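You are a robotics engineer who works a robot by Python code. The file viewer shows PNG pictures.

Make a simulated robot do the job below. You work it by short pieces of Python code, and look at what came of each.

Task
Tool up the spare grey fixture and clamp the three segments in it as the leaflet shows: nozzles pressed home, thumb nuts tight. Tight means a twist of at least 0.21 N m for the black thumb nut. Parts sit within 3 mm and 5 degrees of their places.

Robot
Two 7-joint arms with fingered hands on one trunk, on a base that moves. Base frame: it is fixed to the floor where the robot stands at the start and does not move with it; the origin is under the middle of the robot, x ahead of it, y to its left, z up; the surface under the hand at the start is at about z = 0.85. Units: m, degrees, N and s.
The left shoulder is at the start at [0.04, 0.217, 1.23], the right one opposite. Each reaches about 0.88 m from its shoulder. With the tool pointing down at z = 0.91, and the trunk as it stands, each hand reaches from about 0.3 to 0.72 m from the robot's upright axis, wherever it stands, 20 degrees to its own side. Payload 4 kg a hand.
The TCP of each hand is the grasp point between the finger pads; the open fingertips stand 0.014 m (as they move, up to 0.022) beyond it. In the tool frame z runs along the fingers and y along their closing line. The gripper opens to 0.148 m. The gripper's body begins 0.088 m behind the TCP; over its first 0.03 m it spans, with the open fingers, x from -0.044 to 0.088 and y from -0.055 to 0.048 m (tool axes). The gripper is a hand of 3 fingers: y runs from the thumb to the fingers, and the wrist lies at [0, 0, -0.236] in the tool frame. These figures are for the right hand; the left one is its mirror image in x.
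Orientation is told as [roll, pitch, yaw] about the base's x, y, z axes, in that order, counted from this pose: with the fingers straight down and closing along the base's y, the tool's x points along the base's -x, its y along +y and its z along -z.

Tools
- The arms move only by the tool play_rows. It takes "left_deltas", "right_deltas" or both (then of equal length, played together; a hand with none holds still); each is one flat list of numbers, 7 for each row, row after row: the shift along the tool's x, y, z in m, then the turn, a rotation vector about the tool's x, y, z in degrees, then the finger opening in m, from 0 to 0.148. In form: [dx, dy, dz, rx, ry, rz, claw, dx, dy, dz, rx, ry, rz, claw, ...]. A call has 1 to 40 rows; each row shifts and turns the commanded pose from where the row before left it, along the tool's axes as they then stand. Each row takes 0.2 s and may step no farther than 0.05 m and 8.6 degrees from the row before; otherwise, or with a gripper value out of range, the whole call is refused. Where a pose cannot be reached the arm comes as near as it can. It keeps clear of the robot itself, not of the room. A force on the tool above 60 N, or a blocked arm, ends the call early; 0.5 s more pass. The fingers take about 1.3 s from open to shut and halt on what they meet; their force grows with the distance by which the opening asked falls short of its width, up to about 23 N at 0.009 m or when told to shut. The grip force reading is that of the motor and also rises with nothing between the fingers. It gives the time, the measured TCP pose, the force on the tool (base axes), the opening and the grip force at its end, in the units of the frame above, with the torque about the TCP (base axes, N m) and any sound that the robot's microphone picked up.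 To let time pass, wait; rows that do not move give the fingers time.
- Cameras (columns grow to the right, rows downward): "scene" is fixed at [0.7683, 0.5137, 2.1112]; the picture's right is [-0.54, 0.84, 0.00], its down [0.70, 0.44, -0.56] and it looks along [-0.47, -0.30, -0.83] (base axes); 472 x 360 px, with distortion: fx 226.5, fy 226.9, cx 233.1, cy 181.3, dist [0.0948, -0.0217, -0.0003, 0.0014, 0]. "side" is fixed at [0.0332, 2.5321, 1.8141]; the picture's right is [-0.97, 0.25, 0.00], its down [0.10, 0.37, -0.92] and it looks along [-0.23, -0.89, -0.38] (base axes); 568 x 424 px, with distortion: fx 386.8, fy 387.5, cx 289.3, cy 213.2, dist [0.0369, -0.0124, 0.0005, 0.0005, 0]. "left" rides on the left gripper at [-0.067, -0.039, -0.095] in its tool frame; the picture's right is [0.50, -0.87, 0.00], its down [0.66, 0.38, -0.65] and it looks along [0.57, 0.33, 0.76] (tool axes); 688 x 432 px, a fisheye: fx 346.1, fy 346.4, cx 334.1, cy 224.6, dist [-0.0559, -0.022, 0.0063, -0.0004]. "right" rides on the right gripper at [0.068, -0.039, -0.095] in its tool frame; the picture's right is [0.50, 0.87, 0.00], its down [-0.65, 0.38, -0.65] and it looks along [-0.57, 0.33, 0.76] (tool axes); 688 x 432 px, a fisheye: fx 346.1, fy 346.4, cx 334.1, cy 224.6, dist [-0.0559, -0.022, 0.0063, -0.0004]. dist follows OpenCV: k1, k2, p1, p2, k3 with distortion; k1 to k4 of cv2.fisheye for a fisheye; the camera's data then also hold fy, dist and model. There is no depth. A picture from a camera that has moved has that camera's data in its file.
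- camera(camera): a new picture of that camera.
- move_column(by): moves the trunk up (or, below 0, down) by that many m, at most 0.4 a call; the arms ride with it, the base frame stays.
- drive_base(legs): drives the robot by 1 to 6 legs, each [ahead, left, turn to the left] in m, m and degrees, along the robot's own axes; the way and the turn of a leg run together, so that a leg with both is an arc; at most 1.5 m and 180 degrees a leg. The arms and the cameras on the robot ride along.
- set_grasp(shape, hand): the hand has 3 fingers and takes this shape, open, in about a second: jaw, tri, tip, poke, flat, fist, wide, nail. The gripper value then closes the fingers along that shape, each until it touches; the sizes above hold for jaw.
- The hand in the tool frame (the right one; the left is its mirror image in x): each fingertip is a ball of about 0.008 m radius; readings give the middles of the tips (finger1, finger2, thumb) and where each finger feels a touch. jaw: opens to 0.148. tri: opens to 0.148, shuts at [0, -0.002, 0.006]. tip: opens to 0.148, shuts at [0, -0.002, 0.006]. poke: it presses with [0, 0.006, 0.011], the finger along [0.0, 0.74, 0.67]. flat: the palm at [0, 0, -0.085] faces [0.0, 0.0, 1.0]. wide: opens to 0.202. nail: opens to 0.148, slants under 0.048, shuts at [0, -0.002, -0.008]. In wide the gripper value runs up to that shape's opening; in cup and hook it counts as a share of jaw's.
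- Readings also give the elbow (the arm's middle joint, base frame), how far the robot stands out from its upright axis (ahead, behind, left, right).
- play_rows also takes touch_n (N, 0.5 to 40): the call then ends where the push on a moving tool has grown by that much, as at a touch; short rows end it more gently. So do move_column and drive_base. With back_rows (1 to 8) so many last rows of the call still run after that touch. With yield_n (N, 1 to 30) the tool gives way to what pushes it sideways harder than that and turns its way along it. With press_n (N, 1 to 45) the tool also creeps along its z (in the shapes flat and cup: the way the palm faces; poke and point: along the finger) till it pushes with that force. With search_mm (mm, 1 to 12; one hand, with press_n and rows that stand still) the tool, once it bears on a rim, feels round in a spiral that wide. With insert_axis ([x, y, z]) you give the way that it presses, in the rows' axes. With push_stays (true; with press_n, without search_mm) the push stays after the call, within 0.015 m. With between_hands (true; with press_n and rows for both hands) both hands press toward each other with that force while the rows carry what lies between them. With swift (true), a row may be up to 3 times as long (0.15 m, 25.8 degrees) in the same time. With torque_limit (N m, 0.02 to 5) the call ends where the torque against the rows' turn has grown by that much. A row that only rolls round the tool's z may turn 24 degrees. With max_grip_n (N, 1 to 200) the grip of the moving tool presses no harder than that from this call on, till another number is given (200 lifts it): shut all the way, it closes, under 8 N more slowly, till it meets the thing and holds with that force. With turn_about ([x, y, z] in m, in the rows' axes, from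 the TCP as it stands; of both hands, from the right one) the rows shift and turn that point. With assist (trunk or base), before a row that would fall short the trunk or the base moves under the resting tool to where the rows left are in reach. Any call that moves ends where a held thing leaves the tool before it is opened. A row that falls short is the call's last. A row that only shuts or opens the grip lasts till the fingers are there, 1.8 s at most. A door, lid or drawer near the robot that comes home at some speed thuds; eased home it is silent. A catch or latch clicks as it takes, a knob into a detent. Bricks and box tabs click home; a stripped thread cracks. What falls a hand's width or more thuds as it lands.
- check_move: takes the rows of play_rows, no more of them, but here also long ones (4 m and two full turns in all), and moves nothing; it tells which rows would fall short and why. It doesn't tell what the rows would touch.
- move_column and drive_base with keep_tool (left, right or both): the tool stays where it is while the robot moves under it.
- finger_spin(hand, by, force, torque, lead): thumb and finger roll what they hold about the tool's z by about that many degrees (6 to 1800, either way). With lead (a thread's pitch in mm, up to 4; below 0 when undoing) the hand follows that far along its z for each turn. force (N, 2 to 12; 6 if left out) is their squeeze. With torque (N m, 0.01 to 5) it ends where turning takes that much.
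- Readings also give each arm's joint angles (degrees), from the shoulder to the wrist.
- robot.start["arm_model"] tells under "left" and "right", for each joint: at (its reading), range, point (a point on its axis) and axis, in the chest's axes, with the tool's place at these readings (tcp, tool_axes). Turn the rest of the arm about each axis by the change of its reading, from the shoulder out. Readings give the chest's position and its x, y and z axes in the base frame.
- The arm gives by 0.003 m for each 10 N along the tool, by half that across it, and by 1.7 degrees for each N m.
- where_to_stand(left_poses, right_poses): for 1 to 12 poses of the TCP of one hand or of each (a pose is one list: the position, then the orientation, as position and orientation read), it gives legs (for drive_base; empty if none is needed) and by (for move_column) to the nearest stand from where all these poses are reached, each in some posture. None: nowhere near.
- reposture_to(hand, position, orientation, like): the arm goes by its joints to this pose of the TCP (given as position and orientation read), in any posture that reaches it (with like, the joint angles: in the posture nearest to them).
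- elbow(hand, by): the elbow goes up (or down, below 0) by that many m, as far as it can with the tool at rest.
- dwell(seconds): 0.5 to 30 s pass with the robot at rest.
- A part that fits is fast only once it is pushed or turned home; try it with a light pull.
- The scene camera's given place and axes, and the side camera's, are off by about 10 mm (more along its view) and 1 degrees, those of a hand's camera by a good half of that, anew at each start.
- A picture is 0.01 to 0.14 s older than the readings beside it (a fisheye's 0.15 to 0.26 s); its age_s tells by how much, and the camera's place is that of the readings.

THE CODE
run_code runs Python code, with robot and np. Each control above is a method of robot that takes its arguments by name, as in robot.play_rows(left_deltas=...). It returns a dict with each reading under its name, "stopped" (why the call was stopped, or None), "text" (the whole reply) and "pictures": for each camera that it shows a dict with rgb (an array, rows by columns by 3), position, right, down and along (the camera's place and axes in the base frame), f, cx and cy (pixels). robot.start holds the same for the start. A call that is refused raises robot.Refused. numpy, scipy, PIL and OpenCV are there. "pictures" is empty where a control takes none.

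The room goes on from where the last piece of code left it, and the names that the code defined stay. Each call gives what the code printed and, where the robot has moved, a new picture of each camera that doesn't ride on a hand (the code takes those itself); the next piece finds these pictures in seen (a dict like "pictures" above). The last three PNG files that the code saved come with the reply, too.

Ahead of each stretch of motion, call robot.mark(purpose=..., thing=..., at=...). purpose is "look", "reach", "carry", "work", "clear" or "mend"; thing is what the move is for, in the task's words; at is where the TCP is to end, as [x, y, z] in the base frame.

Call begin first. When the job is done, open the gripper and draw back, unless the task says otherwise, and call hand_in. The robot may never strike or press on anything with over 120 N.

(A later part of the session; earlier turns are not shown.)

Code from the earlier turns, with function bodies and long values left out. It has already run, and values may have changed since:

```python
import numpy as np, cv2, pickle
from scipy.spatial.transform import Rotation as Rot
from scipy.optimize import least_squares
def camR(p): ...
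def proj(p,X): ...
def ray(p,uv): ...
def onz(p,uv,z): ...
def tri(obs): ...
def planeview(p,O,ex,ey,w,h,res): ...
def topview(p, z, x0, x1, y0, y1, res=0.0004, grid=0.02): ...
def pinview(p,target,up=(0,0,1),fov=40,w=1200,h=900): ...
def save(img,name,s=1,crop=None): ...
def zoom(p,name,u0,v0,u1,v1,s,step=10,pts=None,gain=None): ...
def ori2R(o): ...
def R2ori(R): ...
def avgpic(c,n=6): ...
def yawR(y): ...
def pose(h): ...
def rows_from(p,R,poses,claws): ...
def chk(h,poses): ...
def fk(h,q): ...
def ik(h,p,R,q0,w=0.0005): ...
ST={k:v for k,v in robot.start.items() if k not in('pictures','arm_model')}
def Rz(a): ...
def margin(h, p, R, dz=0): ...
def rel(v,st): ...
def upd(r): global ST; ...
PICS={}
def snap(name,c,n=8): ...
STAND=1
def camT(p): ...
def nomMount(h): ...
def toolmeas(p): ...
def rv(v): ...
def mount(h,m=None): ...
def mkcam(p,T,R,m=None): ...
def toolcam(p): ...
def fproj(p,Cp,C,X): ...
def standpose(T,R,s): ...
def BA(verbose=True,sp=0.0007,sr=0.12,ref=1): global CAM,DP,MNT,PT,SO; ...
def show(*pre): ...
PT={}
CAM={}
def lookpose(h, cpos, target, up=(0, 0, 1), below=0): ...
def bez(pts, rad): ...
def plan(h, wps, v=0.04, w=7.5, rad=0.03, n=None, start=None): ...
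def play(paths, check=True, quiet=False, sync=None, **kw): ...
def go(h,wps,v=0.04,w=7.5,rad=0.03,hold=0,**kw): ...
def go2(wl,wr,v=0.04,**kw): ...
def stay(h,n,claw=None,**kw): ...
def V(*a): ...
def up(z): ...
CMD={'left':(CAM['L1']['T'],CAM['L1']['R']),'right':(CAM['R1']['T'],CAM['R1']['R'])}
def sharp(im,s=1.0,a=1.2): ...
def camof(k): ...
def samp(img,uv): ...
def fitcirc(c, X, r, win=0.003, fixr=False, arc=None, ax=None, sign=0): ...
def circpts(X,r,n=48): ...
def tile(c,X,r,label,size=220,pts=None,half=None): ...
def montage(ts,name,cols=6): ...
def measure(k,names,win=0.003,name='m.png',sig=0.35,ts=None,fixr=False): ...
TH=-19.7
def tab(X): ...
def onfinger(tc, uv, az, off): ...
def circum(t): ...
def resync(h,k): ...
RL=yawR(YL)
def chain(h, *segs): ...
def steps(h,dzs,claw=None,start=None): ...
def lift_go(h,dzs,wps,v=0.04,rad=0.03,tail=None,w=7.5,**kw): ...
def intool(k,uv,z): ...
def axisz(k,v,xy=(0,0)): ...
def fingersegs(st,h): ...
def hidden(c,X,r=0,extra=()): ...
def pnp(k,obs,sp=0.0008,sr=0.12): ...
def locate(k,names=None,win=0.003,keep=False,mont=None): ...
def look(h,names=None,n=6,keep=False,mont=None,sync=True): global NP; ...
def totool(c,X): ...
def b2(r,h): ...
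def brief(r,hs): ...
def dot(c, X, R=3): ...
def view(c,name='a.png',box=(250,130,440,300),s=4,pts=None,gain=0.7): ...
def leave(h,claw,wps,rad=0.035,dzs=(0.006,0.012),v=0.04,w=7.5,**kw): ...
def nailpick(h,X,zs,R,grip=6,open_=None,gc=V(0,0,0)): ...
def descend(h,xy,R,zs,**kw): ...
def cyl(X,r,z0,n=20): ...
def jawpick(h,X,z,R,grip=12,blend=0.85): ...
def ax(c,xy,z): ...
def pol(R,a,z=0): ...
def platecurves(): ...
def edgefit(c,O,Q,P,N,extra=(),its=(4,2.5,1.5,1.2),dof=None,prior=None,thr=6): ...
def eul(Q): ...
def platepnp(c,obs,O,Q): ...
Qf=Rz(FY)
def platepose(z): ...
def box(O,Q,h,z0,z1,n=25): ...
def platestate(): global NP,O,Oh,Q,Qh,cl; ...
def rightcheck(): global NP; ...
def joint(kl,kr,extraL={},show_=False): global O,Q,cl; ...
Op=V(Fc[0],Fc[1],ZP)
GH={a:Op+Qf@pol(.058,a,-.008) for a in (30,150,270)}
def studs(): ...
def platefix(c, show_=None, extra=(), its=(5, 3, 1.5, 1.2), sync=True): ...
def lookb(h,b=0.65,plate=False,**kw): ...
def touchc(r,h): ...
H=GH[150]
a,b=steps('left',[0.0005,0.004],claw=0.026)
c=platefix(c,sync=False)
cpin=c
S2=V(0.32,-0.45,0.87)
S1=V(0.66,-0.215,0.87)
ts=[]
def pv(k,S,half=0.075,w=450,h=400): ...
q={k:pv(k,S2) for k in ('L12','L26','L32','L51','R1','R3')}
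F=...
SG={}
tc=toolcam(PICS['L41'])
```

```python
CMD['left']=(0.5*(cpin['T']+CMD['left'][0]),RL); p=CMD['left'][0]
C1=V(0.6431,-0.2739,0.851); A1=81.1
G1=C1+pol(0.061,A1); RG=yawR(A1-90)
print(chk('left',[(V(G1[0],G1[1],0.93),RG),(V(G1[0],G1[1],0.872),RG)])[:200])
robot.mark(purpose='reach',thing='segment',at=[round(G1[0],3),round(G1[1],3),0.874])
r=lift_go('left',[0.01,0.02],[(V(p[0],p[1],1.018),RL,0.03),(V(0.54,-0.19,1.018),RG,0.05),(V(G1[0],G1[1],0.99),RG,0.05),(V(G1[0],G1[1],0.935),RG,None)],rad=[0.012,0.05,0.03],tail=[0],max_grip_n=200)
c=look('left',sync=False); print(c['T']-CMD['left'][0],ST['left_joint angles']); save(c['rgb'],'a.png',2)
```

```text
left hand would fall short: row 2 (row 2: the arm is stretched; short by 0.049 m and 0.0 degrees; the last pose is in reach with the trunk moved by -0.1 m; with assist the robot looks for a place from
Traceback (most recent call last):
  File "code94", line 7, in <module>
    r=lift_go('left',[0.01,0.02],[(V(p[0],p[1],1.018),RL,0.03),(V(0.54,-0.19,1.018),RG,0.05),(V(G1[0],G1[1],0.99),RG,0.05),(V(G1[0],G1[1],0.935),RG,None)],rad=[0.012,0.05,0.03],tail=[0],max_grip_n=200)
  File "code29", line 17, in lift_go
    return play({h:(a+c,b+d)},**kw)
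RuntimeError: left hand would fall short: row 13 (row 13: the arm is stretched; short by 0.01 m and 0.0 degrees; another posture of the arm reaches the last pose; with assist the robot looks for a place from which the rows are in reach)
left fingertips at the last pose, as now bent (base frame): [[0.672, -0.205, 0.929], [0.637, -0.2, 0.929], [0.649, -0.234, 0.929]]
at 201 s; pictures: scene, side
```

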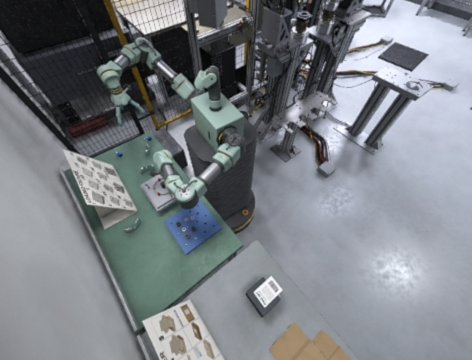

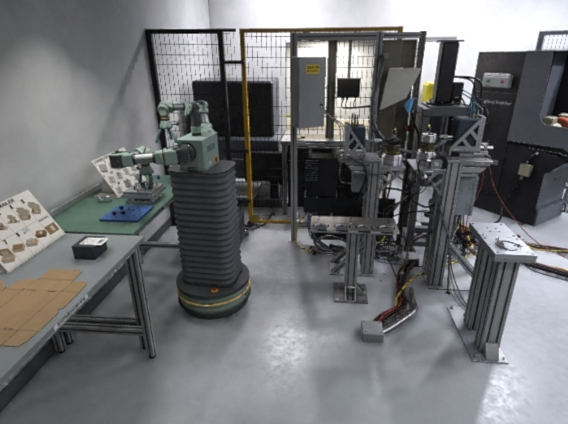

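```python
def margin2(h,X,st,dz=0):
    # st: (a0,l0,heading) wanted; evaluate from the present chest
    b=Rz(TH)@V(st[0],st[1],0); x,y,hd=ST['robot x, y, heading']
    q=Rz(hd-st[2])@(np.array(X)-b)+V(x,y,0); return int(margin(h,q,yawR(0),dz)[0])
tL={'seg1':V(G1[0],G1[1],0.872),'sl1':Op+Qf@pol(.061,90,.02),'wC':PT['wC'],'N1':PT['N1'],'N2hi':PT['N2']+up(.12),'s1hi':PT['s1']+up(.04),'s2':PT['s2'],'s3':PT['s3']}
tR={'seg2':V(.31,-.456,.872),'seg3':V(.185,-.55,.872),'seg3hi':V(.185,-.55,1.03),'k2':PT['k2']-up(.01),'k3':V(.10,-.63,.87),'k3hi':V(.10,-.63,1.0),'s1':PT['s1'],'s1hi':PT['s1']+up(.05),'s2':PT['s2'],'s3':PT['s3'],'s3hi':PT['s3']+up(.05)}
print(tab(V(*ST['robot x, y, heading'][:2],0)))
for st in [(-0.011,-0.081,-31),(0.005,-0.09,-29),(0.0,-0.11,-29),(0.015,-0.10,-26)]:
    print(st,{k:margin2('left',v,st) for k,v in tL.items()},{k:margin2('right',v,st) for k,v in tR.items()})
print([tab(onz(CAM['L1'],uv,0.851)) for uv in((340,204),(440,153))],[tab(onz(CAM['R3'],uv,0.851)) for uv in((440,25),(500,74))])
```

```text
[-0.0114 -0.0808  0.    ]
(-0.011, -0.081, -31) {'seg1': 32, 'sl1': 25, 'wC': 17, 'N1': 37, 'N2hi': 22, 's1hi': 23, 's2': 42, 's3': 22} {'seg2': 41, 'seg3': 32, 'seg3hi': 29, 'k2': 44, 'k3': 34, 'k3hi': 30, 's1': 9, 's1hi': 9, 's2': 24, 's3': 30, 's3hi': 30}
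(0.005, -0.09, -29) {'seg1': 39, 'sl1': 22, 'wC': 16, 'N1': 36, 'N2hi': 21, 's1hi': 20, 's2': 41, 's3': 20} {'seg2': 39, 'seg3': 27, 'seg3hi': 23, 'k2': 48, 'k3': 29, 'k3hi': 25, 's1': 11, 's1hi': 11, 's2': 27, 's3': 26, 's3hi': 26}
(0.0, -0.11, -29) {'seg1': 38, 'sl1': 22, 'wC': 17, 'N1': 39, 'N2hi': 23, 's1hi': 20, 's2': 44, 's3': 18} {'seg2': 40, 'seg3': 26, 'seg3hi': 22, 'k2': 48, 'k3': 27, 'k3hi': 23, 's1': 7, 's1hi': 7, 's2': 24, 's3': 29, 's3hi': 29}
(0.015, -0.1, -26) {'seg1': 38, 'sl1': 22, 'wC': 16, 'N1': 37, 'N2hi': 22, 's1hi': 20, 's2': 39, 's3': 19} {'seg2': 34, 'seg3': 22, 'seg3hi': 18, 'k2': 47, 'k3': 24, 'k3hi': 20, 's1': 13, 's1hi': 13, 's2': 30, 's3': 23, 's3hi': 23}
[array([ 0.2636, -0.0171,  0.851 ]), array([ 0.2597, -0.1753,  0.851 ])] [array([ 0.2611, -0.3635,  0.851 ]), array([ 0.253 , -0.2522,  0.851 ])]
at 201 s; pictures: none, as the robot has not moved
```

```python
def drive(legs,**kw):
    global STAND
    b0=np.array(ST['robot x, y, heading']); r=upd(robot.drive_base(legs=legs,**kw)); b1=np.array(r['robot x, y, heading']); STAND+=1
    Qd=Rz(b1[2]-b0[2])
    for h in('left','right'):
        p,R=CMD[h]; p2=Qd@(p-V(b0[0],b0[1],0))+V(b1[0],b1[1],0); m,Rm=pose(h)
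        print(h,'predicted',p2.round(4),R2ori(Qd@R).round(1),'read',m,ST[h+'_orientation']); CMD[h]=(0.5*(p2+m),Rot.from_matrix([Qd@R,Rm]).mean().as_matrix())
    print(r['stopped'],b1,tab(V(b1[0],b1[1],0))); return r
robot.mark(purpose='reach',thing='segment',at=[round(G1[0],3),round(G1[1],3),0.874])
r=lift_go('left',[0.01,0.02],[(V(p[0],p[1],1.018),RL,0.03),(V(0.61,-0.15,1.018),yawR(A1-90+4.6),0.05)],rad=[0.012],max_grip_n=200)
r=drive([[0.0167,-0.0077,-4.6]])
r=go('left',[(V(G1[0],G1[1],0.985),RG,0.05),(V(G1[0],G1[1],0.935),RG,None)],rad=0.03,hold=1)
c=look('left',sync=False); print(c['T']-CMD['left'][0],ST['left_joint angles']); save(c['rgb'],'a.png',2)
```

```text
t204.2 [0.6103, -0.1485, 1.0169] [0.3, 0.0, -4.6] F[-0.7, -0.3, -0.3] w0.0492 g0.1
left predicted [ 0.6196 -0.2206  1.018 ] [ 0.   0.  -8.9] read [ 0.6133 -0.2139  1.0175] [0.2, -0.2, -9.1]
right predicted [ 0.178  -0.5964  1.19  ] [  0.    0.  -19.6] read [ 0.1722 -0.5907  1.1914] [0.2, 0.0, -19.4]
None [-2.01e-02 -9.11e-02 -2.90e+01] [ 0.0118 -0.0925  0.    ]
t207.2 [0.6506, -0.2107, 0.9353] [0.2, -0.2, -9.1] F[-0.1, 0.6, -0.4] w0.0492 g0.1
L63 tool [ 0.6505 -0.2099  0.936 ] [ 0.25 -0.18 -9.05] d [-0.2  0.1  0.6] used wA wB N3 rms 0.16 bad []
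[-0.00200068  0.00372046  0.00097721] [88.7, 22.2, -99.8, 52.3, -114.5, 97.2, -69.8]
at 207 s; pictures: scene, side, a.png
```

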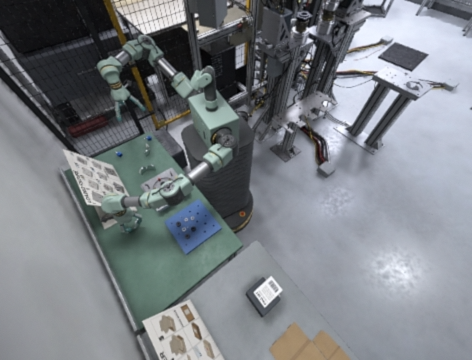

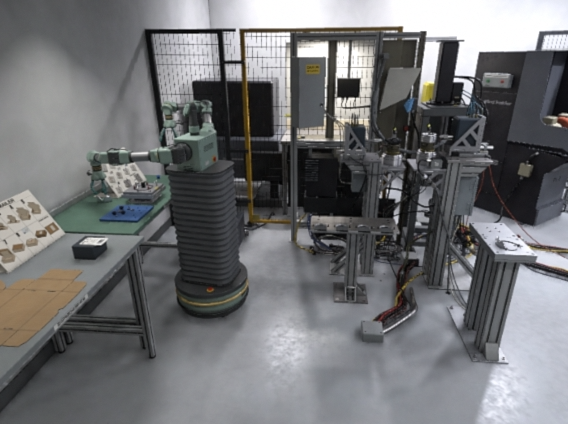

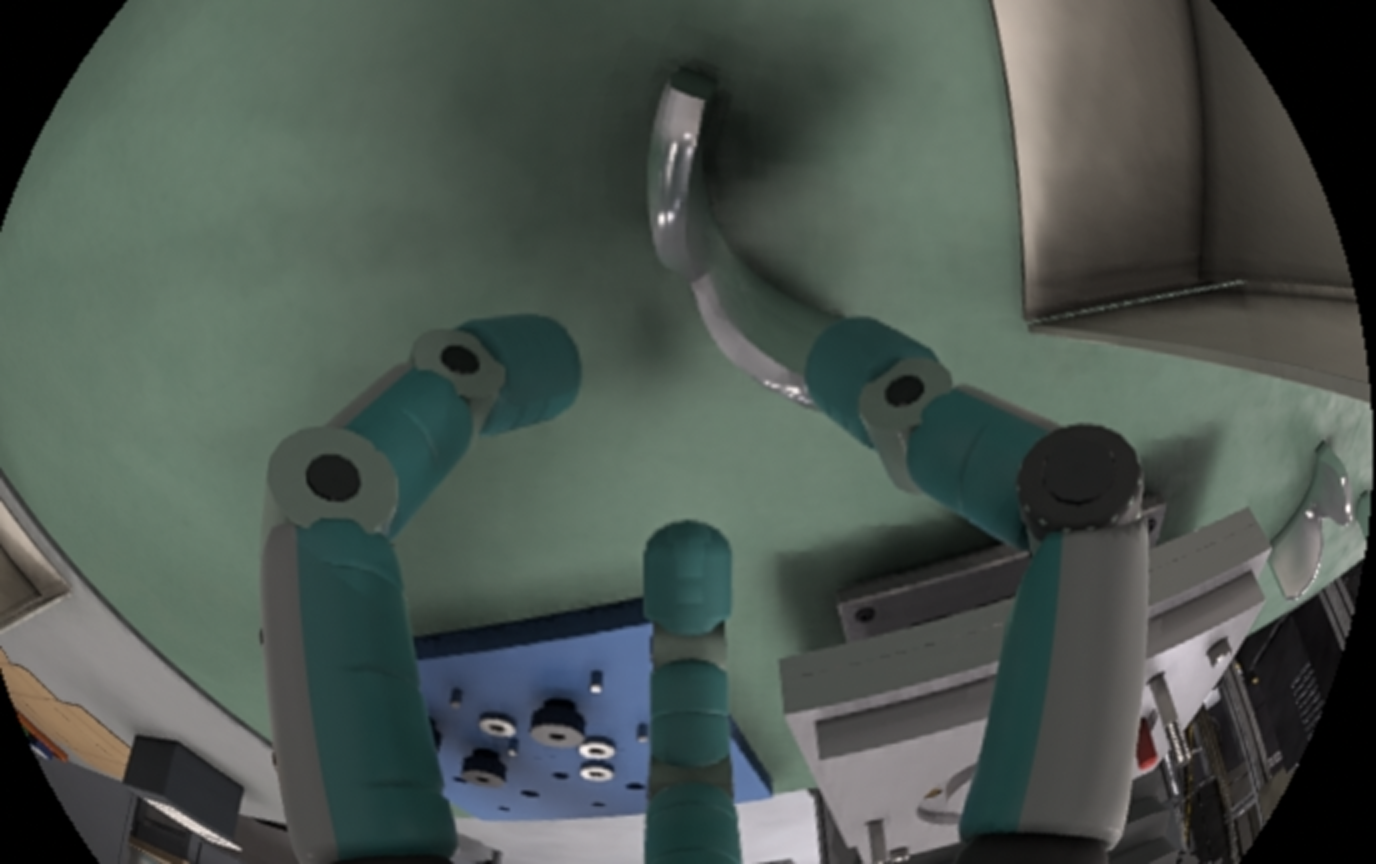

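```python
def unwrap(c,C,A,R,z0=-0.004,z1=0.056,res=0.00015,span=60):
    th=np.radians(A)+np.arange(np.radians(span),-np.radians(span),-res/0.058); z=np.arange(z1,z0,-res)
    TH_,Z=np.meshgrid(th,z); X=np.stack([C[0]+R*np.cos(TH_),C[1]+R*np.sin(TH_),C[2]+Z],-1)
    m=proj(c,X).astype(np.float32); im=cv2.remap(c['rgb'],m[...,0],m[...,1],cv2.INTER_CUBIC).copy()
    for zz in np.arange(0,z1,0.01):
        v=int((z1-zz)/res); im[v,::6]=(255,0,0); cv2.putText(im,'%d'%round(zz*1000),(2,v-2),0,0.4,(255,0,0),1)
    for a in range(-50,51,10):
        u=int((np.radians(span-a))*0.058/res); im[::6,u]=(255,255,0); cv2.putText(im,'%d'%a,(u-8,12),0,0.4,(255,255,0),1)
    return im
C2=V(0.342,-0.4063,0.851); A2=-124.2
montage([unwrap(CAM['L12'],C2,A2,0.0585),unwrap(CAM['L12'],C2,A2,0.053)],'a.png',1)
def segfoot(C,A,ri=.0525,ro=.0625,hs=52.5,z=0):
    return np.array([C+pol(r_,A+a,z) for r_ in(ri,ro) for a in np.linspace(-hs,hs,22)])
ts=[]
for k in ('L63','L40','L32'):
    cc=CAM[k]; q_=pv(k,G1+up(0.015),0.06,440,440); im=q_['rgb'].copy()
    for uv in proj(q_,segfoot(C1,A1)): cv2.circle(im,(int(uv[0]),int(uv[1])),1,(255,0,255),-1)
    ts.append(im)
montage(ts,'b.png')
```

```text
at 207 s; pictures: a.png, b.png
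```

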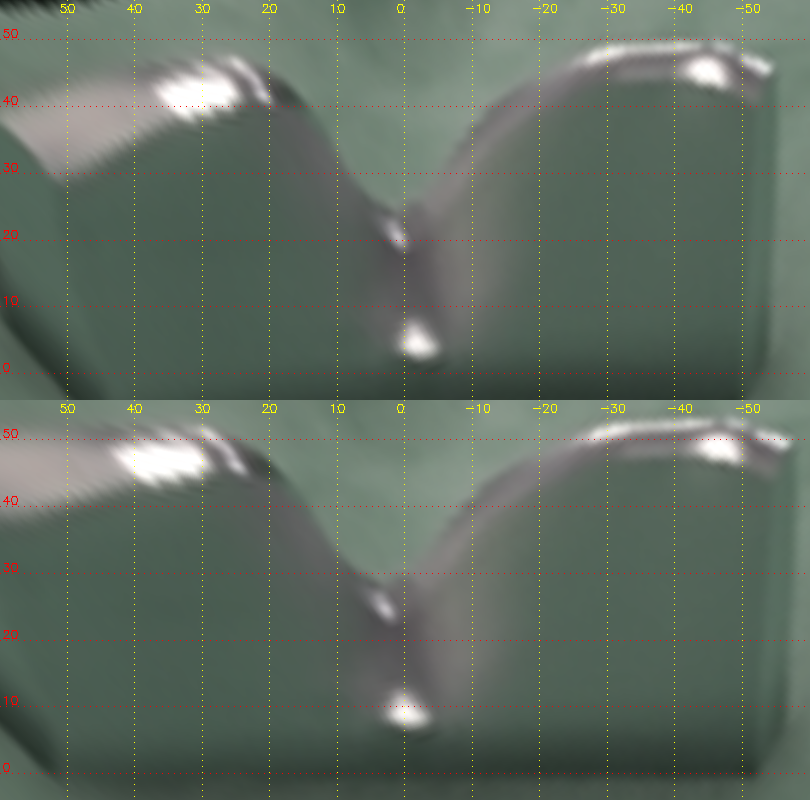

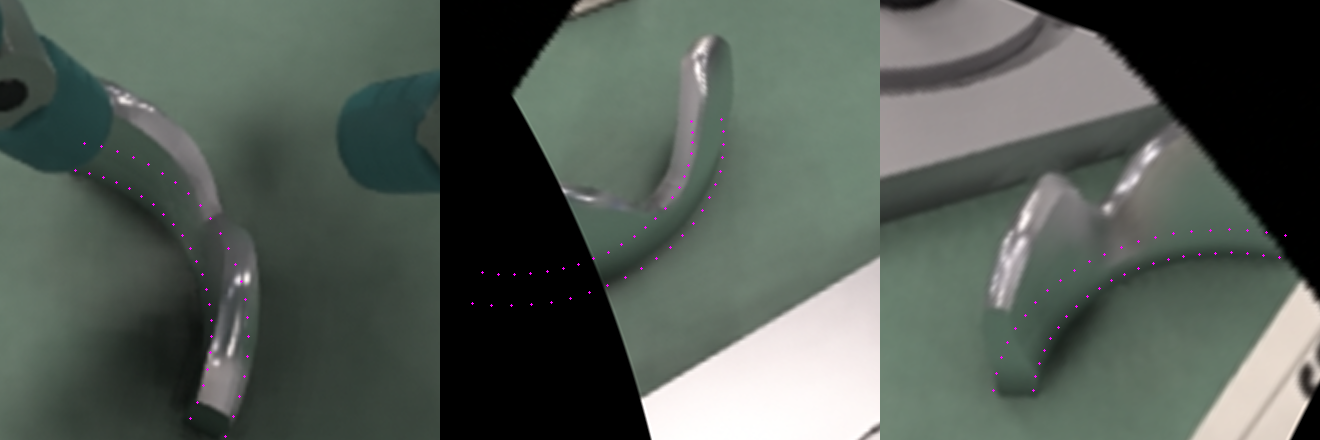

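```python
DA_=-2.5
G1=C1+pol(0.0622,A1+DA_); RG=yawR(A1+DA_-90)
CMD['left']=(c['T'].copy(),Rot.from_matrix([c['R'],CMD['left'][1]]).mean().as_matrix())
r=go('left',[(V(G1[0],G1[1],0.91),RG,0.038),(V(G1[0],G1[1],0.8745),RG,0.036)],v=0.016,rad=0.01,hold=1)
c=look('left',sync=False); print(c['T']-CMD['left'][0], totool(c,G1))
view(c,box=(250,60,450,300),s=4,pts=segfoot(C1,A1))
```

```text
t209.7 [0.6548, -0.2142, 0.8727] [0.0, -0.1, -11.2] F[0.9, 0.7, -0.2] w0.0367 g0.0
L64 tool [ 0.654  -0.2142  0.8723] [  0.    -0.14 -11.27] d None used  rms -1.00 bad []
[-0.00141418 -0.00124921 -0.00215134] [-0.00109197  0.00150109  0.02135135]
at 210 s; pictures: scene, side, a.png
```

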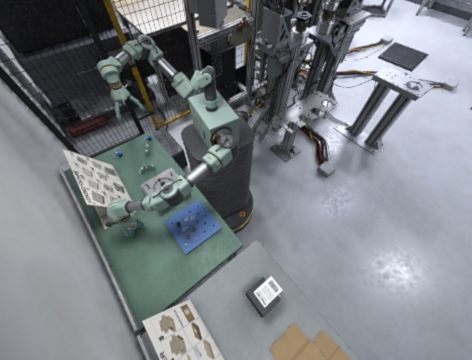

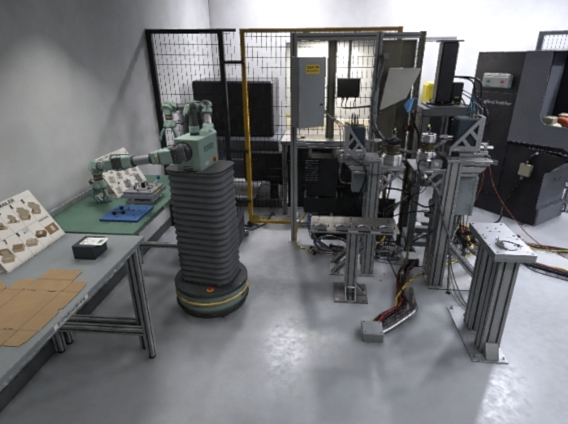

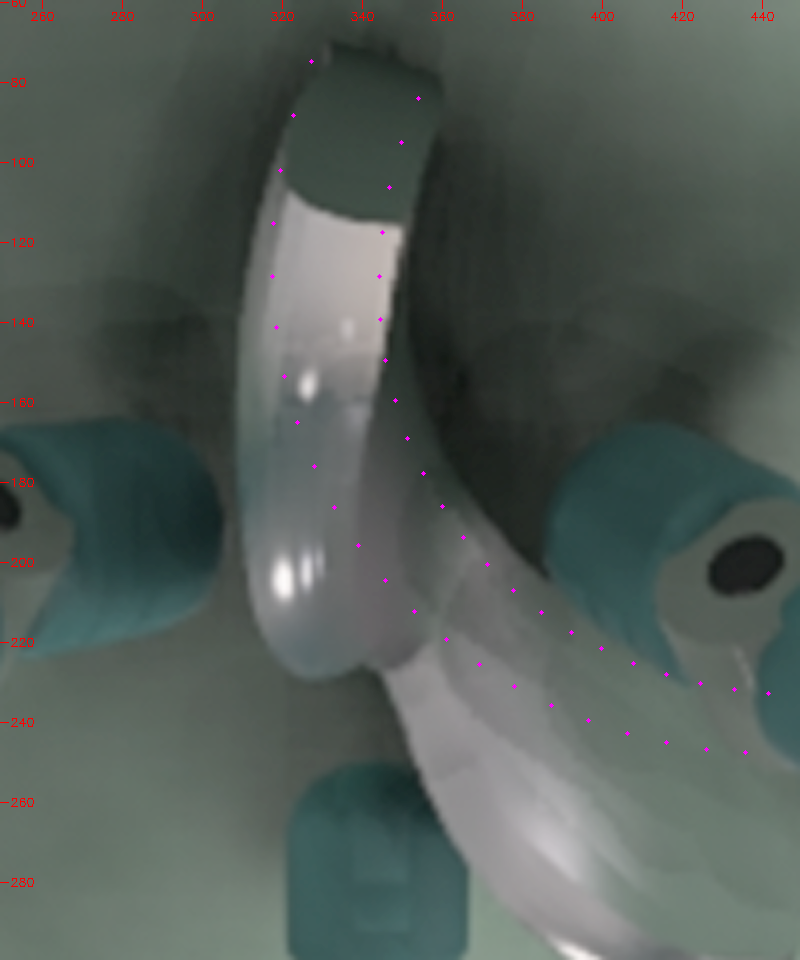

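```python
p=CMD['left'][0]+up(0.001)
r=play({'left':([(p,RG)]*3,[0.036,0,0])},check=False,max_grip_n=18); print(r['left_fingertips'])
cg=look('left',sync=False); zgrip=r['left_position'][2]
robot.mark(purpose='carry',thing='segment',at=[0.402,-0.16,0.952])
assert r['left_gripper_width']>0.006
a,b=steps('left',[0.003,0.006,0.012,0.014,0.008,0]); r=play({'left':(a,b)}); print(r['left_fingertips'],r['left_ft_torque'])
c=look('left',sync=False)
montage([zoom(x,None,270,50,450,300,3,20,None,0.7) for x in(cg,c)],'a.png')
```

```text
t211.6 [0.6545, -0.2142, 0.8736] [0.0, -0.1, -11.2] F[0.13, 0.45, 0.17] w0.0103 g13.4 | left_touch: [[-0.0032, 0.0009, 0.0047], [0.0038, 0.0006, 0.0056], [0.0021, -0.0116, 0.0073]]
[[-0.0055, 0.0036, 0.0051], [0.0054, 0.0046, 0.0055], [0.0001, -0.0165, 0.0048]]
L65 tool [ 0.6543 -0.2139  0.8739] [  0.02  -0.13 -11.3 ] d None used  rms -1.00 bad []
t213.0 [0.6549, -0.2126, 0.9185] [0.1, -0.1, -11.3] F[0.3, -0.1, -2.9] w0.0107 g18.0 | left_touch: [-, -, [0.0007, -0.0117, 0.006]]
[[-0.0041, 0.0029, 0.005], [0.0024, 0.0028, 0.0032], [0.0002, -0.015, 0.0055]] [0.05, -0.03, 0.0]
L66 tool [ 0.6553 -0.2122  0.9187] [  0.07  -0.13 -11.36] d None used  rms -1.00 bad []
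at 213 s; pictures: scene, side, a.png
```

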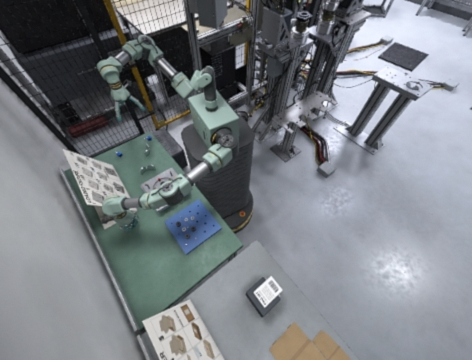

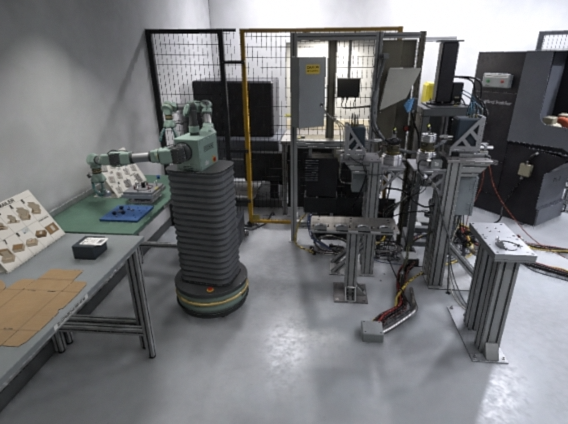

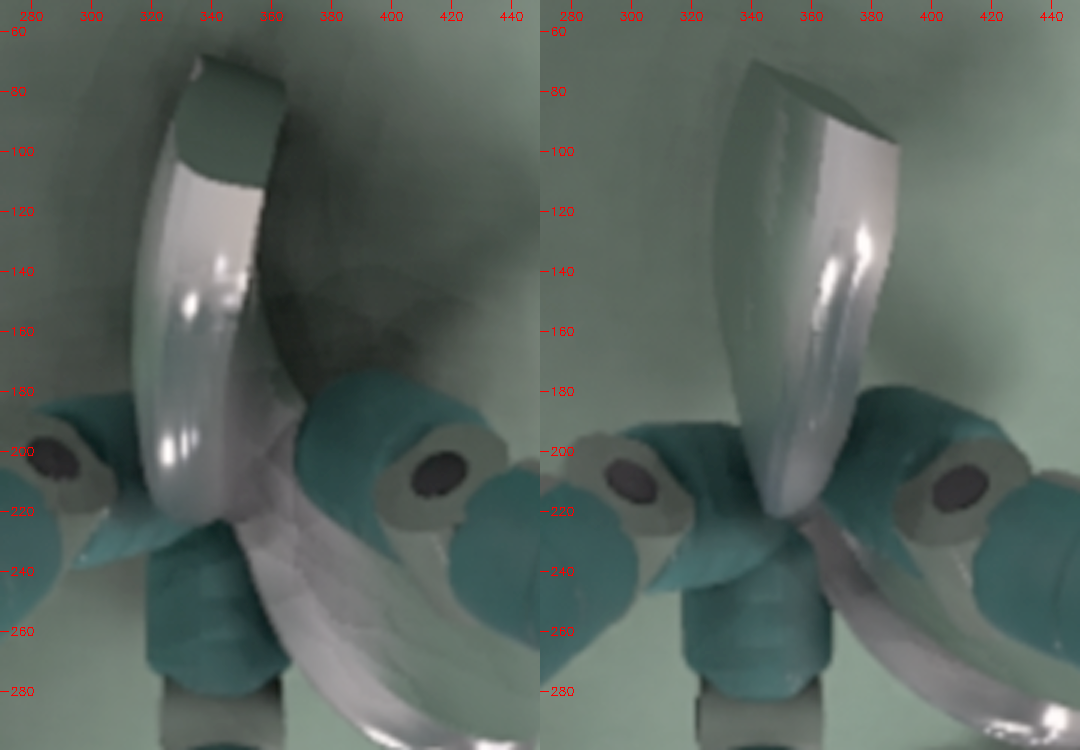

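```python
tcg=toolcam(PICS[cg['key']]); zf=0.0225
f_o=onz(tcg,(337,68),zf); f_i=onz(tcg,(364.5,77),zf); t_o=onz(tcg,(328,103),zf-0.044); t_i=onz(tcg,(357,112),zf-0.044); val=onz(tcg,(352,218),zf-0.023)
print(np.round([f_o,f_i,t_o,t_i,val],4))
X=np.array([f_o,t_o,t_i,val]); uv=np.array([(341,70),(365,89),(389,97),(361,221)]); piv=V(0,-0.006,0.005)
s=least_squares(lambda x:np.r_[(proj(tcg,(X-piv)@rv(x[3:]).T+piv+x[:3])-uv).ravel(),x[:3]/0.001],np.zeros(6),x_scale=0.01); print(s.x[:3]*1000,np.degrees(s.x[3:]),s.fun.round(1))
save(c['rgb'],'a.png',1.5)
snap('Rtmp','right',8); cr=mkcam(PICS['Rtmp'],*toolmeas(PICS['Rtmp'])); q_=pinview(cr,G1+up(0.07),fov=14,w=500,h=500); save(q_['rgb'],'b.png')
```

```text
[[-0.0493 -0.0247  0.0225]
 [-0.0416 -0.0315  0.0225]
 [-0.0529 -0.0239 -0.0215]
 [-0.0476 -0.0286 -0.0215]
 [-0.0041 -0.0049 -0.0005]]
[ 1.09667114 -1.52024141 -1.43762185] [-10.76483334   0.7739264    2.88255531] [-0.2  0.9 -1.  -0.9  1.2  1.1 -0.7 -1.5  1.1 -1.5 -1.4]
at 213 s; pictures: a.png, b.png
```

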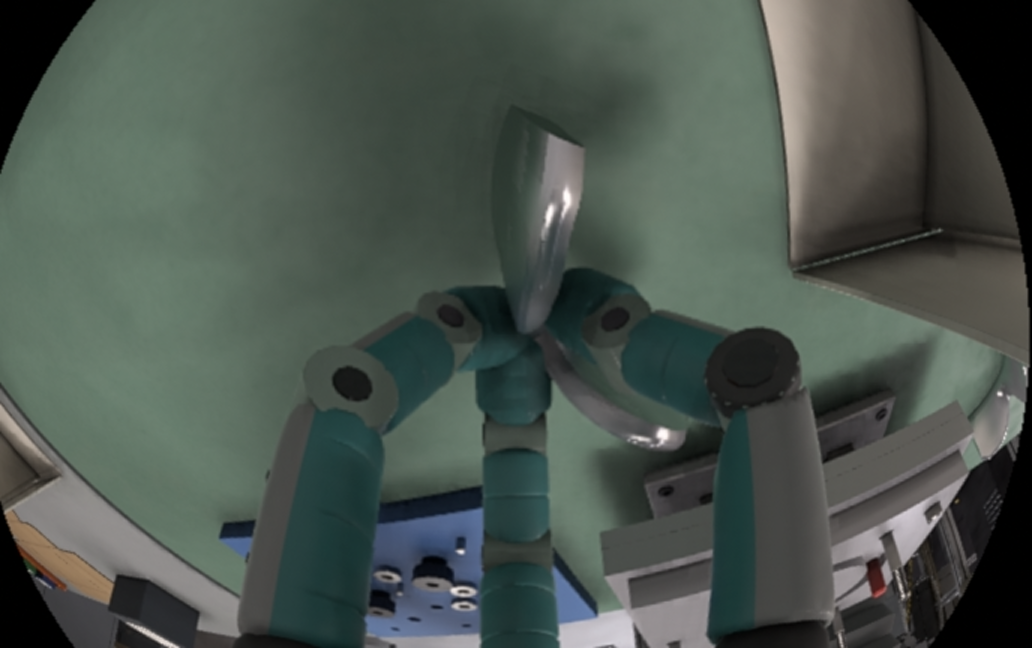

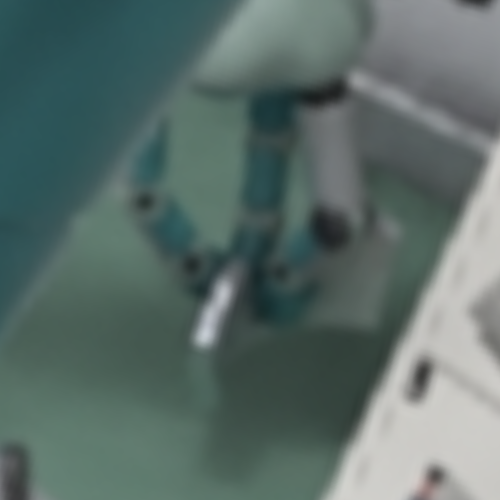

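```python
robot.mark(purpose='mend',thing='segment',at=[round(G1[0],3),round(G1[1],3),0.874])
p=CMD['left'][0]
r=descend('left',p,RG,[p[2]-0.008,p[2]-0.02,p[2]-0.031,p[2]-0.037,p[2]-0.04,p[2]-0.0425,p[2]-0.0445,p[2]-0.0445])
r=stay('left',2,claw=0.034)
c=look('left',sync=False); print(c['T']-CMD['left'][0])
def segmodel(C,A):
    return np.vstack([segfoot(C,A),[C+pol(r_,A-52.5,0.044) for r_ in(0.0555,0.0625)]])
view(c,box=(270,50,450,300),s=4,pts=segmodel(C1,A1))
```

```text
t214.8 [0.6565, -0.2118, 0.8749] [-0.1, -0.1, -11.3] F[0.1, 2.8, 4.1] w0.0112 g17.9 | left_touch: [-, -, [-0.0003, -0.0111, 0.0057]]
t217.2 [0.6563, -0.2133, 0.8772] [-0.1, 0.0, -11.3] F[-0.42, 0.41, 0.02] w0.035 g0.0
L67 tool [ 0.6562 -0.2132  0.8766] [ -0.09  -0.02 -11.32] d None used  rms -1.00 bad []
[ 0.00081859 -0.00023146  0.00255313]
at 217 s; pictures: scene, side, a.png
```

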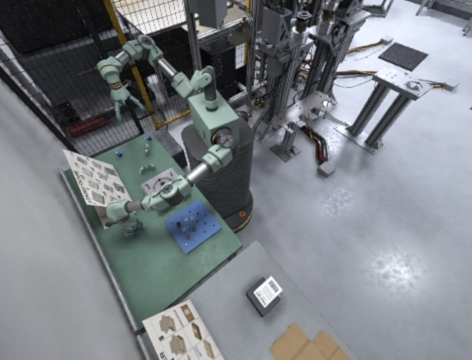

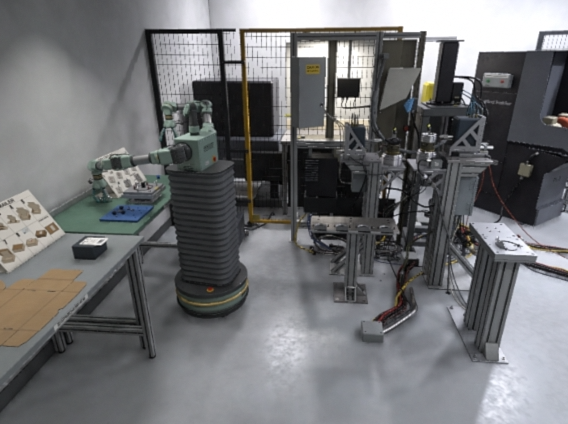

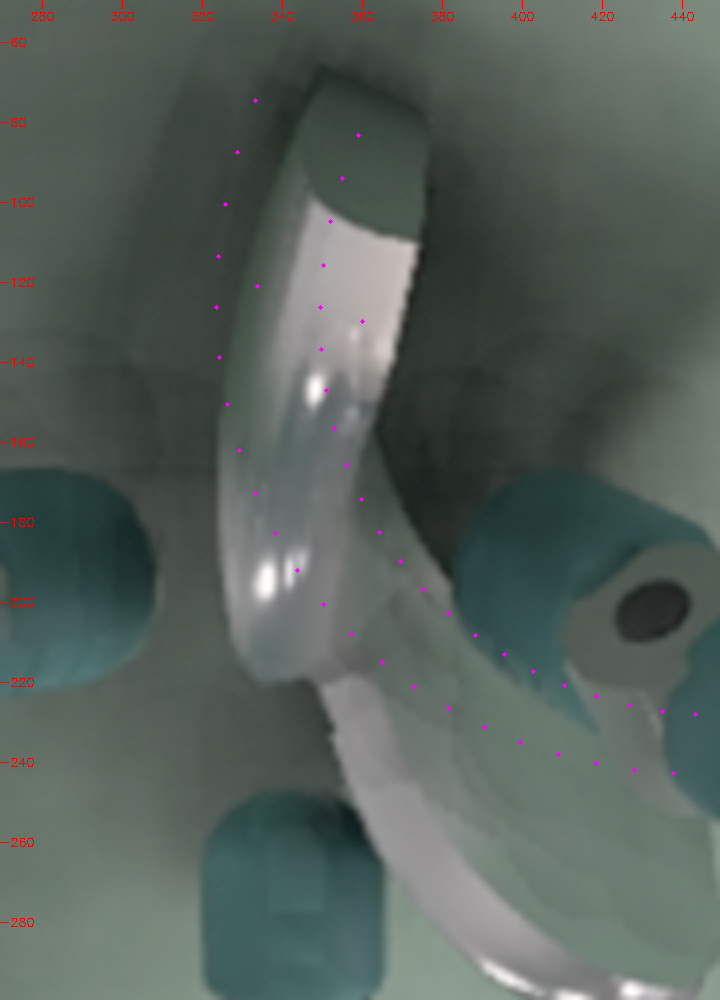

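```python
def segfit(c,C,A,pts,arc=(),z=0.851,hs=52.5):
    # pts: {(r,theta,h):uv}; arc: (r,uv) points on the foot line
    def f(x):
        Cc=V(x[0],x[1],z); e=[proj(c,Cc+pol(r_,x[2]+t,h_))-uv for (r_,t,h_),uv in pts.items()]
        a=[(np.linalg.norm((onz(c,uv,z)-Cc)[:2])-r_)*2500 for r_,uv in arc]
        return np.r_[np.ravel(e),a]
    s=least_squares(f,[C[0],C[1],A],x_scale=[1e-3,1e-3,1]); Cc=V(s.x[0],s.x[1],z)
    return Cc,s.x[2],s.fun.round(1)
FO,FI=(0.0625,-52.5,0),(0.0525,-52.5,0)
c63,c64,c65,c67=[CAM[k] for k in('L63','L64','L65','L67')]
res={}
for cc,p_,arc in ((c64,{FO:(332,70),FI:(360,80)},[(352,145),(358,165),(370,187),(385,204)]),(c65,{FO:(337,68),FI:(364.5,77)},[(357,150),(362,167),(372,184)]),(c67,{FO:(350,66),FI:(376.5,78)},[(364,160),(372,180),(381,196)])):
    Cc,Ac,e=segfit(cc,C1,A1,p_,[(0.0525,uv) for uv in arc]); d=cc['T']-Cc; res[cc['key']]=(Cc,Ac)
    print(cc['key'],Cc.round(4),round(Ac,1),e,'tcp R %.1f dA %.1f'%(np.hypot(*d[:2])*1000,np.degrees(np.arctan2(d[1],d[0]))-Ac))
def segloc(c,Cc,Ac,uv,h):
    d=onz(c,uv,Cc[2]+h)-Cc; return round(np.hypot(*d[:2])*1000,1),round(np.degrees(np.arctan2(d[1],d[0]))-Ac,1)
for h_ in (0.036,0.04,0.044):
    print(h_,[segloc(cc,*res[cc['key']],uv,h_) for cc,uv in((c64,(321,107)),(c65,(328,103)),(c67,(347,99)))],[segloc(cc,*res[cc['key']],uv,h_) for cc,uv in((c64,(350,116)),(c65,(357,112)),(c67,(374,110)))])
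```

```text
L64 [ 0.6436 -0.2773  0.851 ] 82.0 [ 0.6  0.5 -0.4 -0.5  0.  -0.3 -0.2  0.4] tcp R 63.9 dA -1.3
L65 [ 0.6428 -0.2779  0.851 ] 81.2 [ 0.5 -0.1 -0.6  0.1 -0.2  0.4 -0.1] tcp R 65.1 dA -1.4
L67 [ 0.6392 -0.2762  0.851 ] 76.5 [ 1.   0.4 -0.8 -0.3 -0.3 -0.6  0.8] tcp R 65.3 dA -1.6
0.036 [(np.float64(65.1), np.float64(-51.4)), (np.float64(65.0), np.float64(-51.3)), (np.float64(65.0), np.float64(-51.3))] [(np.float64(57.3), np.float64(-51.3)), (np.float64(57.1), np.float64(-51.3)), (np.float64(57.1), np.float64(-51.4))]
0.04 [(np.float64(65.4), np.float64(-52.7)), (np.float64(65.4), np.float64(-52.5)), (np.float64(65.7), np.float64(-52.4))] [(np.float64(58.0), np.float64(-52.8)), (np.float64(57.9), np.float64(-52.7)), (np.float64(58.2), np.float64(-52.7))]
0.044 [(np.float64(65.8), np.float64(-54.0)), (np.float64(65.9), np.float64(-53.8)), (np.float64(66.5), np.float64(-53.5))] [(np.float64(58.8), np.float64(-54.2)), (np.float64(58.7), np.float64(-54.1)), (np.float64(59.3), np.float64(-53.8))]
at 217 s; pictures: none, as the robot has not moved
```

```python
def seggrip(C,A,Rg=0.060,h=0.0178,dA=-4,tilt=11):
    a=A+dA; tg=pol(1,a+90); R=rv(tg*np.radians(tilt))@yawR(a-90)
    return C+pol(Rg,a,h)-R@V(0,0,0.0055),R
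C1b,A1b=res['L67']
Tg,Rg=seggrip(C1b,A1b); print(Tg,R2ori(Rg),Rg[:,2])
CMD['left']=(c67['T']*0.8+0.2*CMD['left'][0],CMD['left'][1])
r=go('left',[(Tg,Rg,0.04)],v=0.004,w=5,hold=1)
c=look('left',sync=False); print(c['T']-CMD['left'][0])
view(c,box=(270,50,450,300),s=4,pts=segfoot(C1b,A1b))
```

```text
[ 0.65754956 -0.21801406  0.87419895] [-11.           0.         -17.52208358] [-0.05744751 -0.18195564 -0.98162718]
t218.4 [0.6561, -0.218, 0.8722] [-10.9, 0.3, -17.5] F[0.5, -0.5, -0.3] w0.0411 g0.2
L68 tool [ 0.6565 -0.2184  0.8717] [-10.91   0.22 -17.47] d None used  rms -1.00 bad []
[-0.00102046 -0.00035504 -0.00250343]
at 218 s; pictures: scene, side, a.png
```

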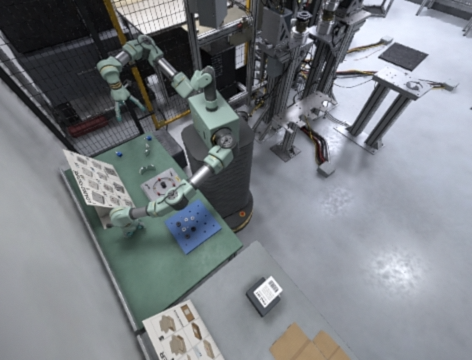

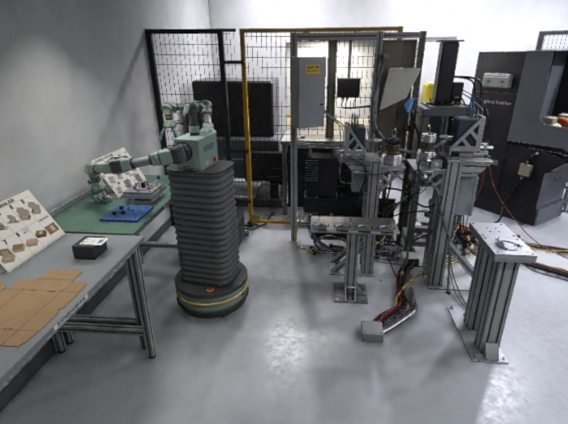

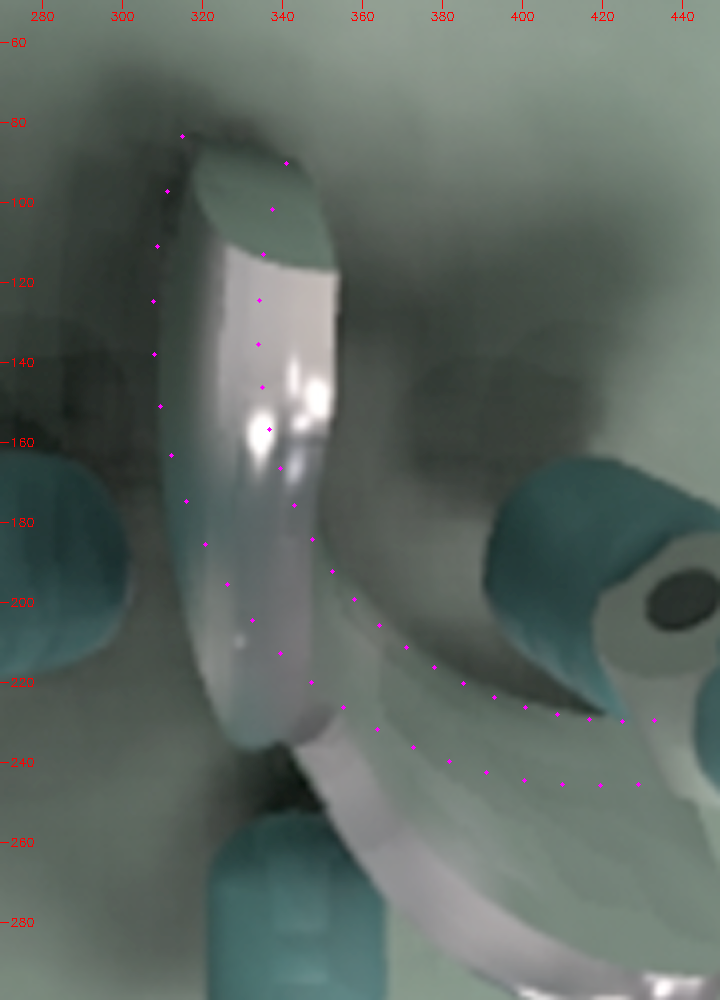

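```python
p=CMD['left'][0]+V(0.0003,0,0.0018)
r=play({'left':([(p,Rg)]*3,[0.04,0,0])},check=False,max_grip_n=14); print(r['left_fingertips'])
cg=look('left',sync=False)
robot.mark(purpose='carry',thing='segment',at=[0.402,-0.16,0.952])
assert r['left_gripper_width']>0.006
a,b=steps('left',[0.003,0.006,0.012,0.014,0.008,0]); r=play({'left':(a,b)}); print(r['left_fingertips'],r['left_ft_torque'])
c=look('left',sync=False)
montage([zoom(x,None,270,50,470,320,3,20,None,0.7) for x in(cg,c)],'a.png')
```

```text
t220.9 [0.6564, -0.2189, 0.8734] [-10.8, 0.3, -17.5] F[0.34, 0.7, 0.19] w0.0117 g13.7 | left_touch: [[-0.0054, 0.0033, 0.0054], [0.0039, 0.0015, 0.0052], [0.0017, -0.0082, 0.0073]]
[[-0.0067, 0.0063, 0.0026], [0.0069, 0.007, 0.0034], [-0.0008, -0.0125, 0.0056]]
L69 tool [ 0.6573 -0.2185  0.8726] [-10.77   0.17 -17.48] d None used  rms -1.00 bad []
t222.4 [0.656, -0.2197, 0.916] [-10.7, 0.2, -17.5] F[-0.4, 0.2, -3.8] w0.0118 g14.1 | left_touch: [[-0.0073, 0.0005, 0.0069], [0.005, 0.0009, 0.0097], [0.0007, -0.009, 0.0065]]
[[-0.0082, 0.0054, 0.0026], [0.0062, 0.0064, 0.0037], [0.0005, -0.0123, 0.006]] [0.03, -0.03, 0.06]
L70 tool [ 0.6561 -0.2194  0.9163] [-10.65   0.14 -17.51] d None used  rms -1.00 bad []
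at 222 s; pictures: scene, side, a.png
```

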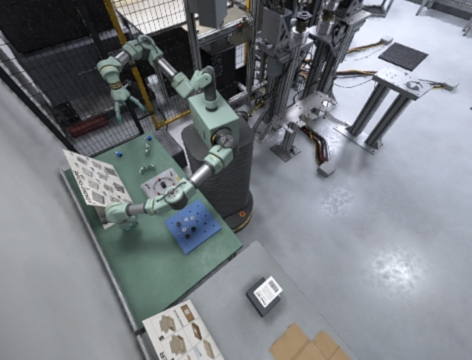

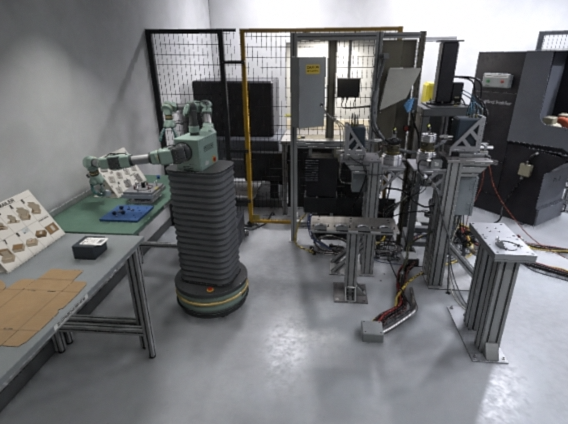

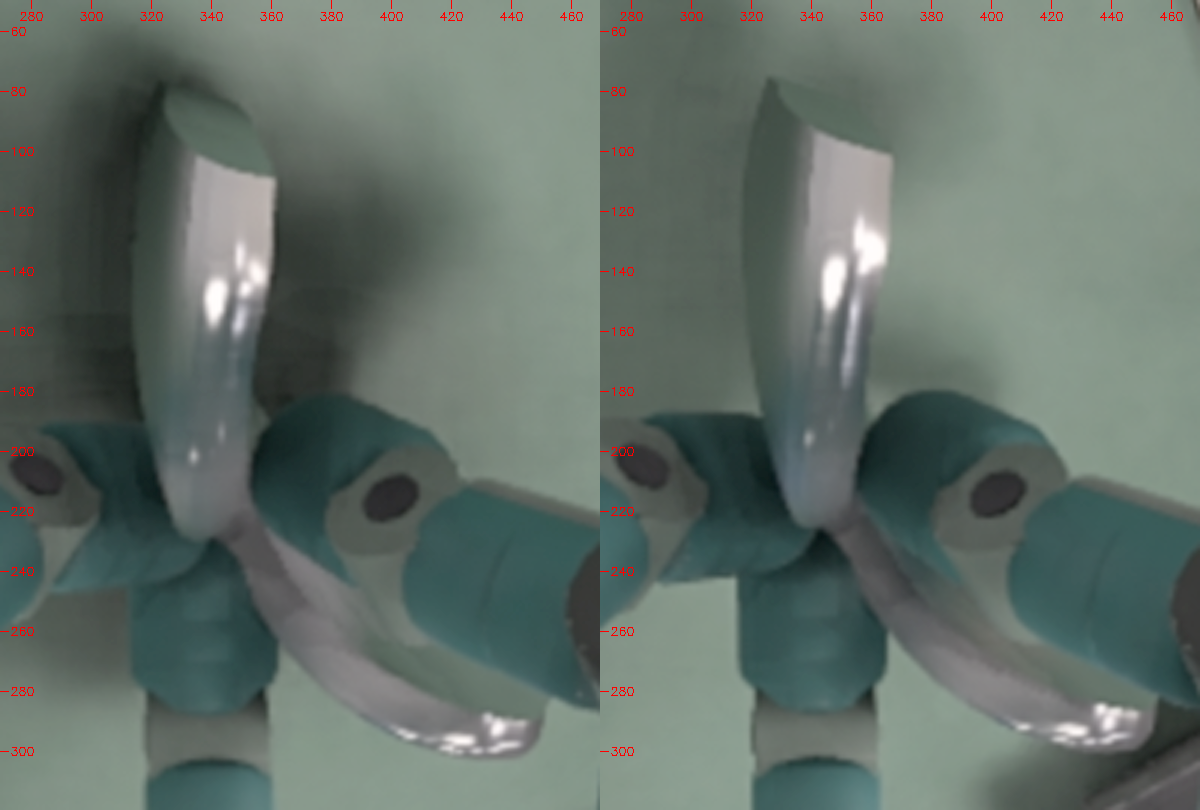

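```python
TO,TI=(0.0654,-52.6,0.040),(0.058,-52.6,0.040)
Cg,Ag,e=segfit(cg,C1b,A1b,{FO:(324,77),FI:(351,85),TO:(335,100),TI:(361,108.5)}); print(Cg,Ag,e)
for h_ in (0.025,0.028,0.031,0.034): print(h_,segloc(cg,Cg,Ag,(451,283),h_),segloc(cg,Cg,Ag,(447,300),h_))
def segpose(c,C,Q,pts,sp=0.003,sr=5):
    # full pose from corner points, with a weak prior; frame: origin at the arc's centre on the foot, x through the dip
    X=np.array([pol(*k) for k in pts]); uv=np.array(list(pts.values())); piv=pol(.06,0,.018); P0=C+Q@piv
    def f(x): return np.r_[(proj(c,P0+x[:3]+(X-piv)@(rv(x[3:])@Q).T)-uv).ravel()/0.7,x[:3]/sp,x[3:]/np.radians(sr)]
    s=least_squares(f,np.zeros(6),x_scale=[1e-3]*3+[1e-2]*3); Q2=rv(s.x[3:])@Q; sd=np.sqrt(np.diag(np.linalg.inv(s.jac.T@s.jac)))
    print('res',s.fun[:-6].round(1),'shift',(s.x[:3]*1000).round(1),'rot',np.degrees(Q.T@s.x[3:]).round(1),'sd',(sd[:3]*1000).round(1),np.degrees(sd[3:]).round(1))
    return P0+s.x[:3]-Q2@piv,Q2
Ch,Qh=totool(cg,Cg),cg['R'].T@Rz(Ag)
Cs,Qs=segpose(c,c['T']+c['R']@Ch,c['R']@Qh,{FO:(326,75),TO:(341,93),TI:(367,101)},sp=0.001)
Ch,Qh=totool(c,Cs),c['R'].T@Qs
def slotpose(a,dz,Ch,Qh):
    R=Qf@Rz(a)@Qh.T; return Op+up(-0.008+dz)-R@Ch,R
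Tt,Rt=slotpose(90,0.034,Ch,Qh); print(Tt,R2ori(Rt))
CMD['left']=(0.5*(c['T']+CMD['left'][0]),CMD['left'][1]); p=CMD['left'][0]
r=go('left',[(V(p[0]-0.02,p[1],1.02),None,None),(V(Tt[0],Tt[1],1.02),Rt,None),(Tt,Rt,None)],v=0.03,rad=[0.06,0.012],hold=1); print(r['left_fingertips'])
LIVE='wA wB wC N1 N2 N3'.split()
c=look('left',sync=False)
def segocc(C,Q): return [(C+Q@pol(.059,a,h_),C+Q@pol(.059,a+15,h_),0.010) for a in np.arange(-52,50,15) for h_ in (0.005,0.02,0.036)]
PINS=[(GH[a],GH[a]+up(0.027),0.007) for a in GH]
c=platefix(c,extra=PINS+segocc(c['T']+c['R']@Ch,c['R']@Qh),sync=False); print(c['T']-CMD['left'][0])
zoom(c,'a.png',270,50,470,320,4,20,None,0.7); save(c['rgb'],'b.png',1.5)
```

```text
[ 0.63826087 -0.27850745  0.851     ] 74.6192406521204 [-0.1 -0.6 -1.7 -0.6  0.3  0.4  0.9  0.4]
0.025 (np.float64(67.1), np.float64(54.8)) (np.float64(79.3), np.float64(55.8))
0.028 (np.float64(63.9), np.float64(52.7)) (np.float64(75.6), np.float64(54.1))
0.031 (np.float64(60.7), np.float64(50.3)) (np.float64(72.0), np.float64(52.1))
0.034 (np.float64(57.7), np.float64(47.7)) (np.float64(68.6), np.float64(50.0))
res [-0.1  0.1  0.1 -0.6 -0.2  0.7] shift [ 0.1 -0.8 -0.1] rot [ 1.1 -2.  -1. ] sd [0.6 0.7 0.9] [0.4 0.4 0.9]
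[ 0.40431612 -0.15898724  0.98415844] [-12.75019607  -0.98192179 -20.8884408 ]
t226.4 [0.4033, -0.1602, 0.9826] [-12.8, -0.9, -21.1] F[-0.2, 1.0, -3.6] w0.0113 g13.8 | left_touch: [[-0.0087, -0.0004, 0.0075], [0.0054, 0.0004, 0.0094], [0.0002, -0.0088, 0.007]]
[[-0.0088, 0.0048, 0.003], [0.0062, 0.0064, 0.0037], [0.0005, -0.0123, 0.006]]
L71 tool [ 0.403  -0.1591  0.9835] [-12.77  -0.91 -21.03] d [-0.2  1.2  0.6] used wA N1 N2 N3 rms 0.17 bad []
L71 plate fix [ 0.4029 -0.1587  0.9829] [-12.74  -0.92 -21.13] moved [-0.1  0.3 -0.6] (196, 0.11)
[-0.00137966  0.00024177 -0.0012392 ]
at 226 s; pictures: scene, side, a.png, b.png
```

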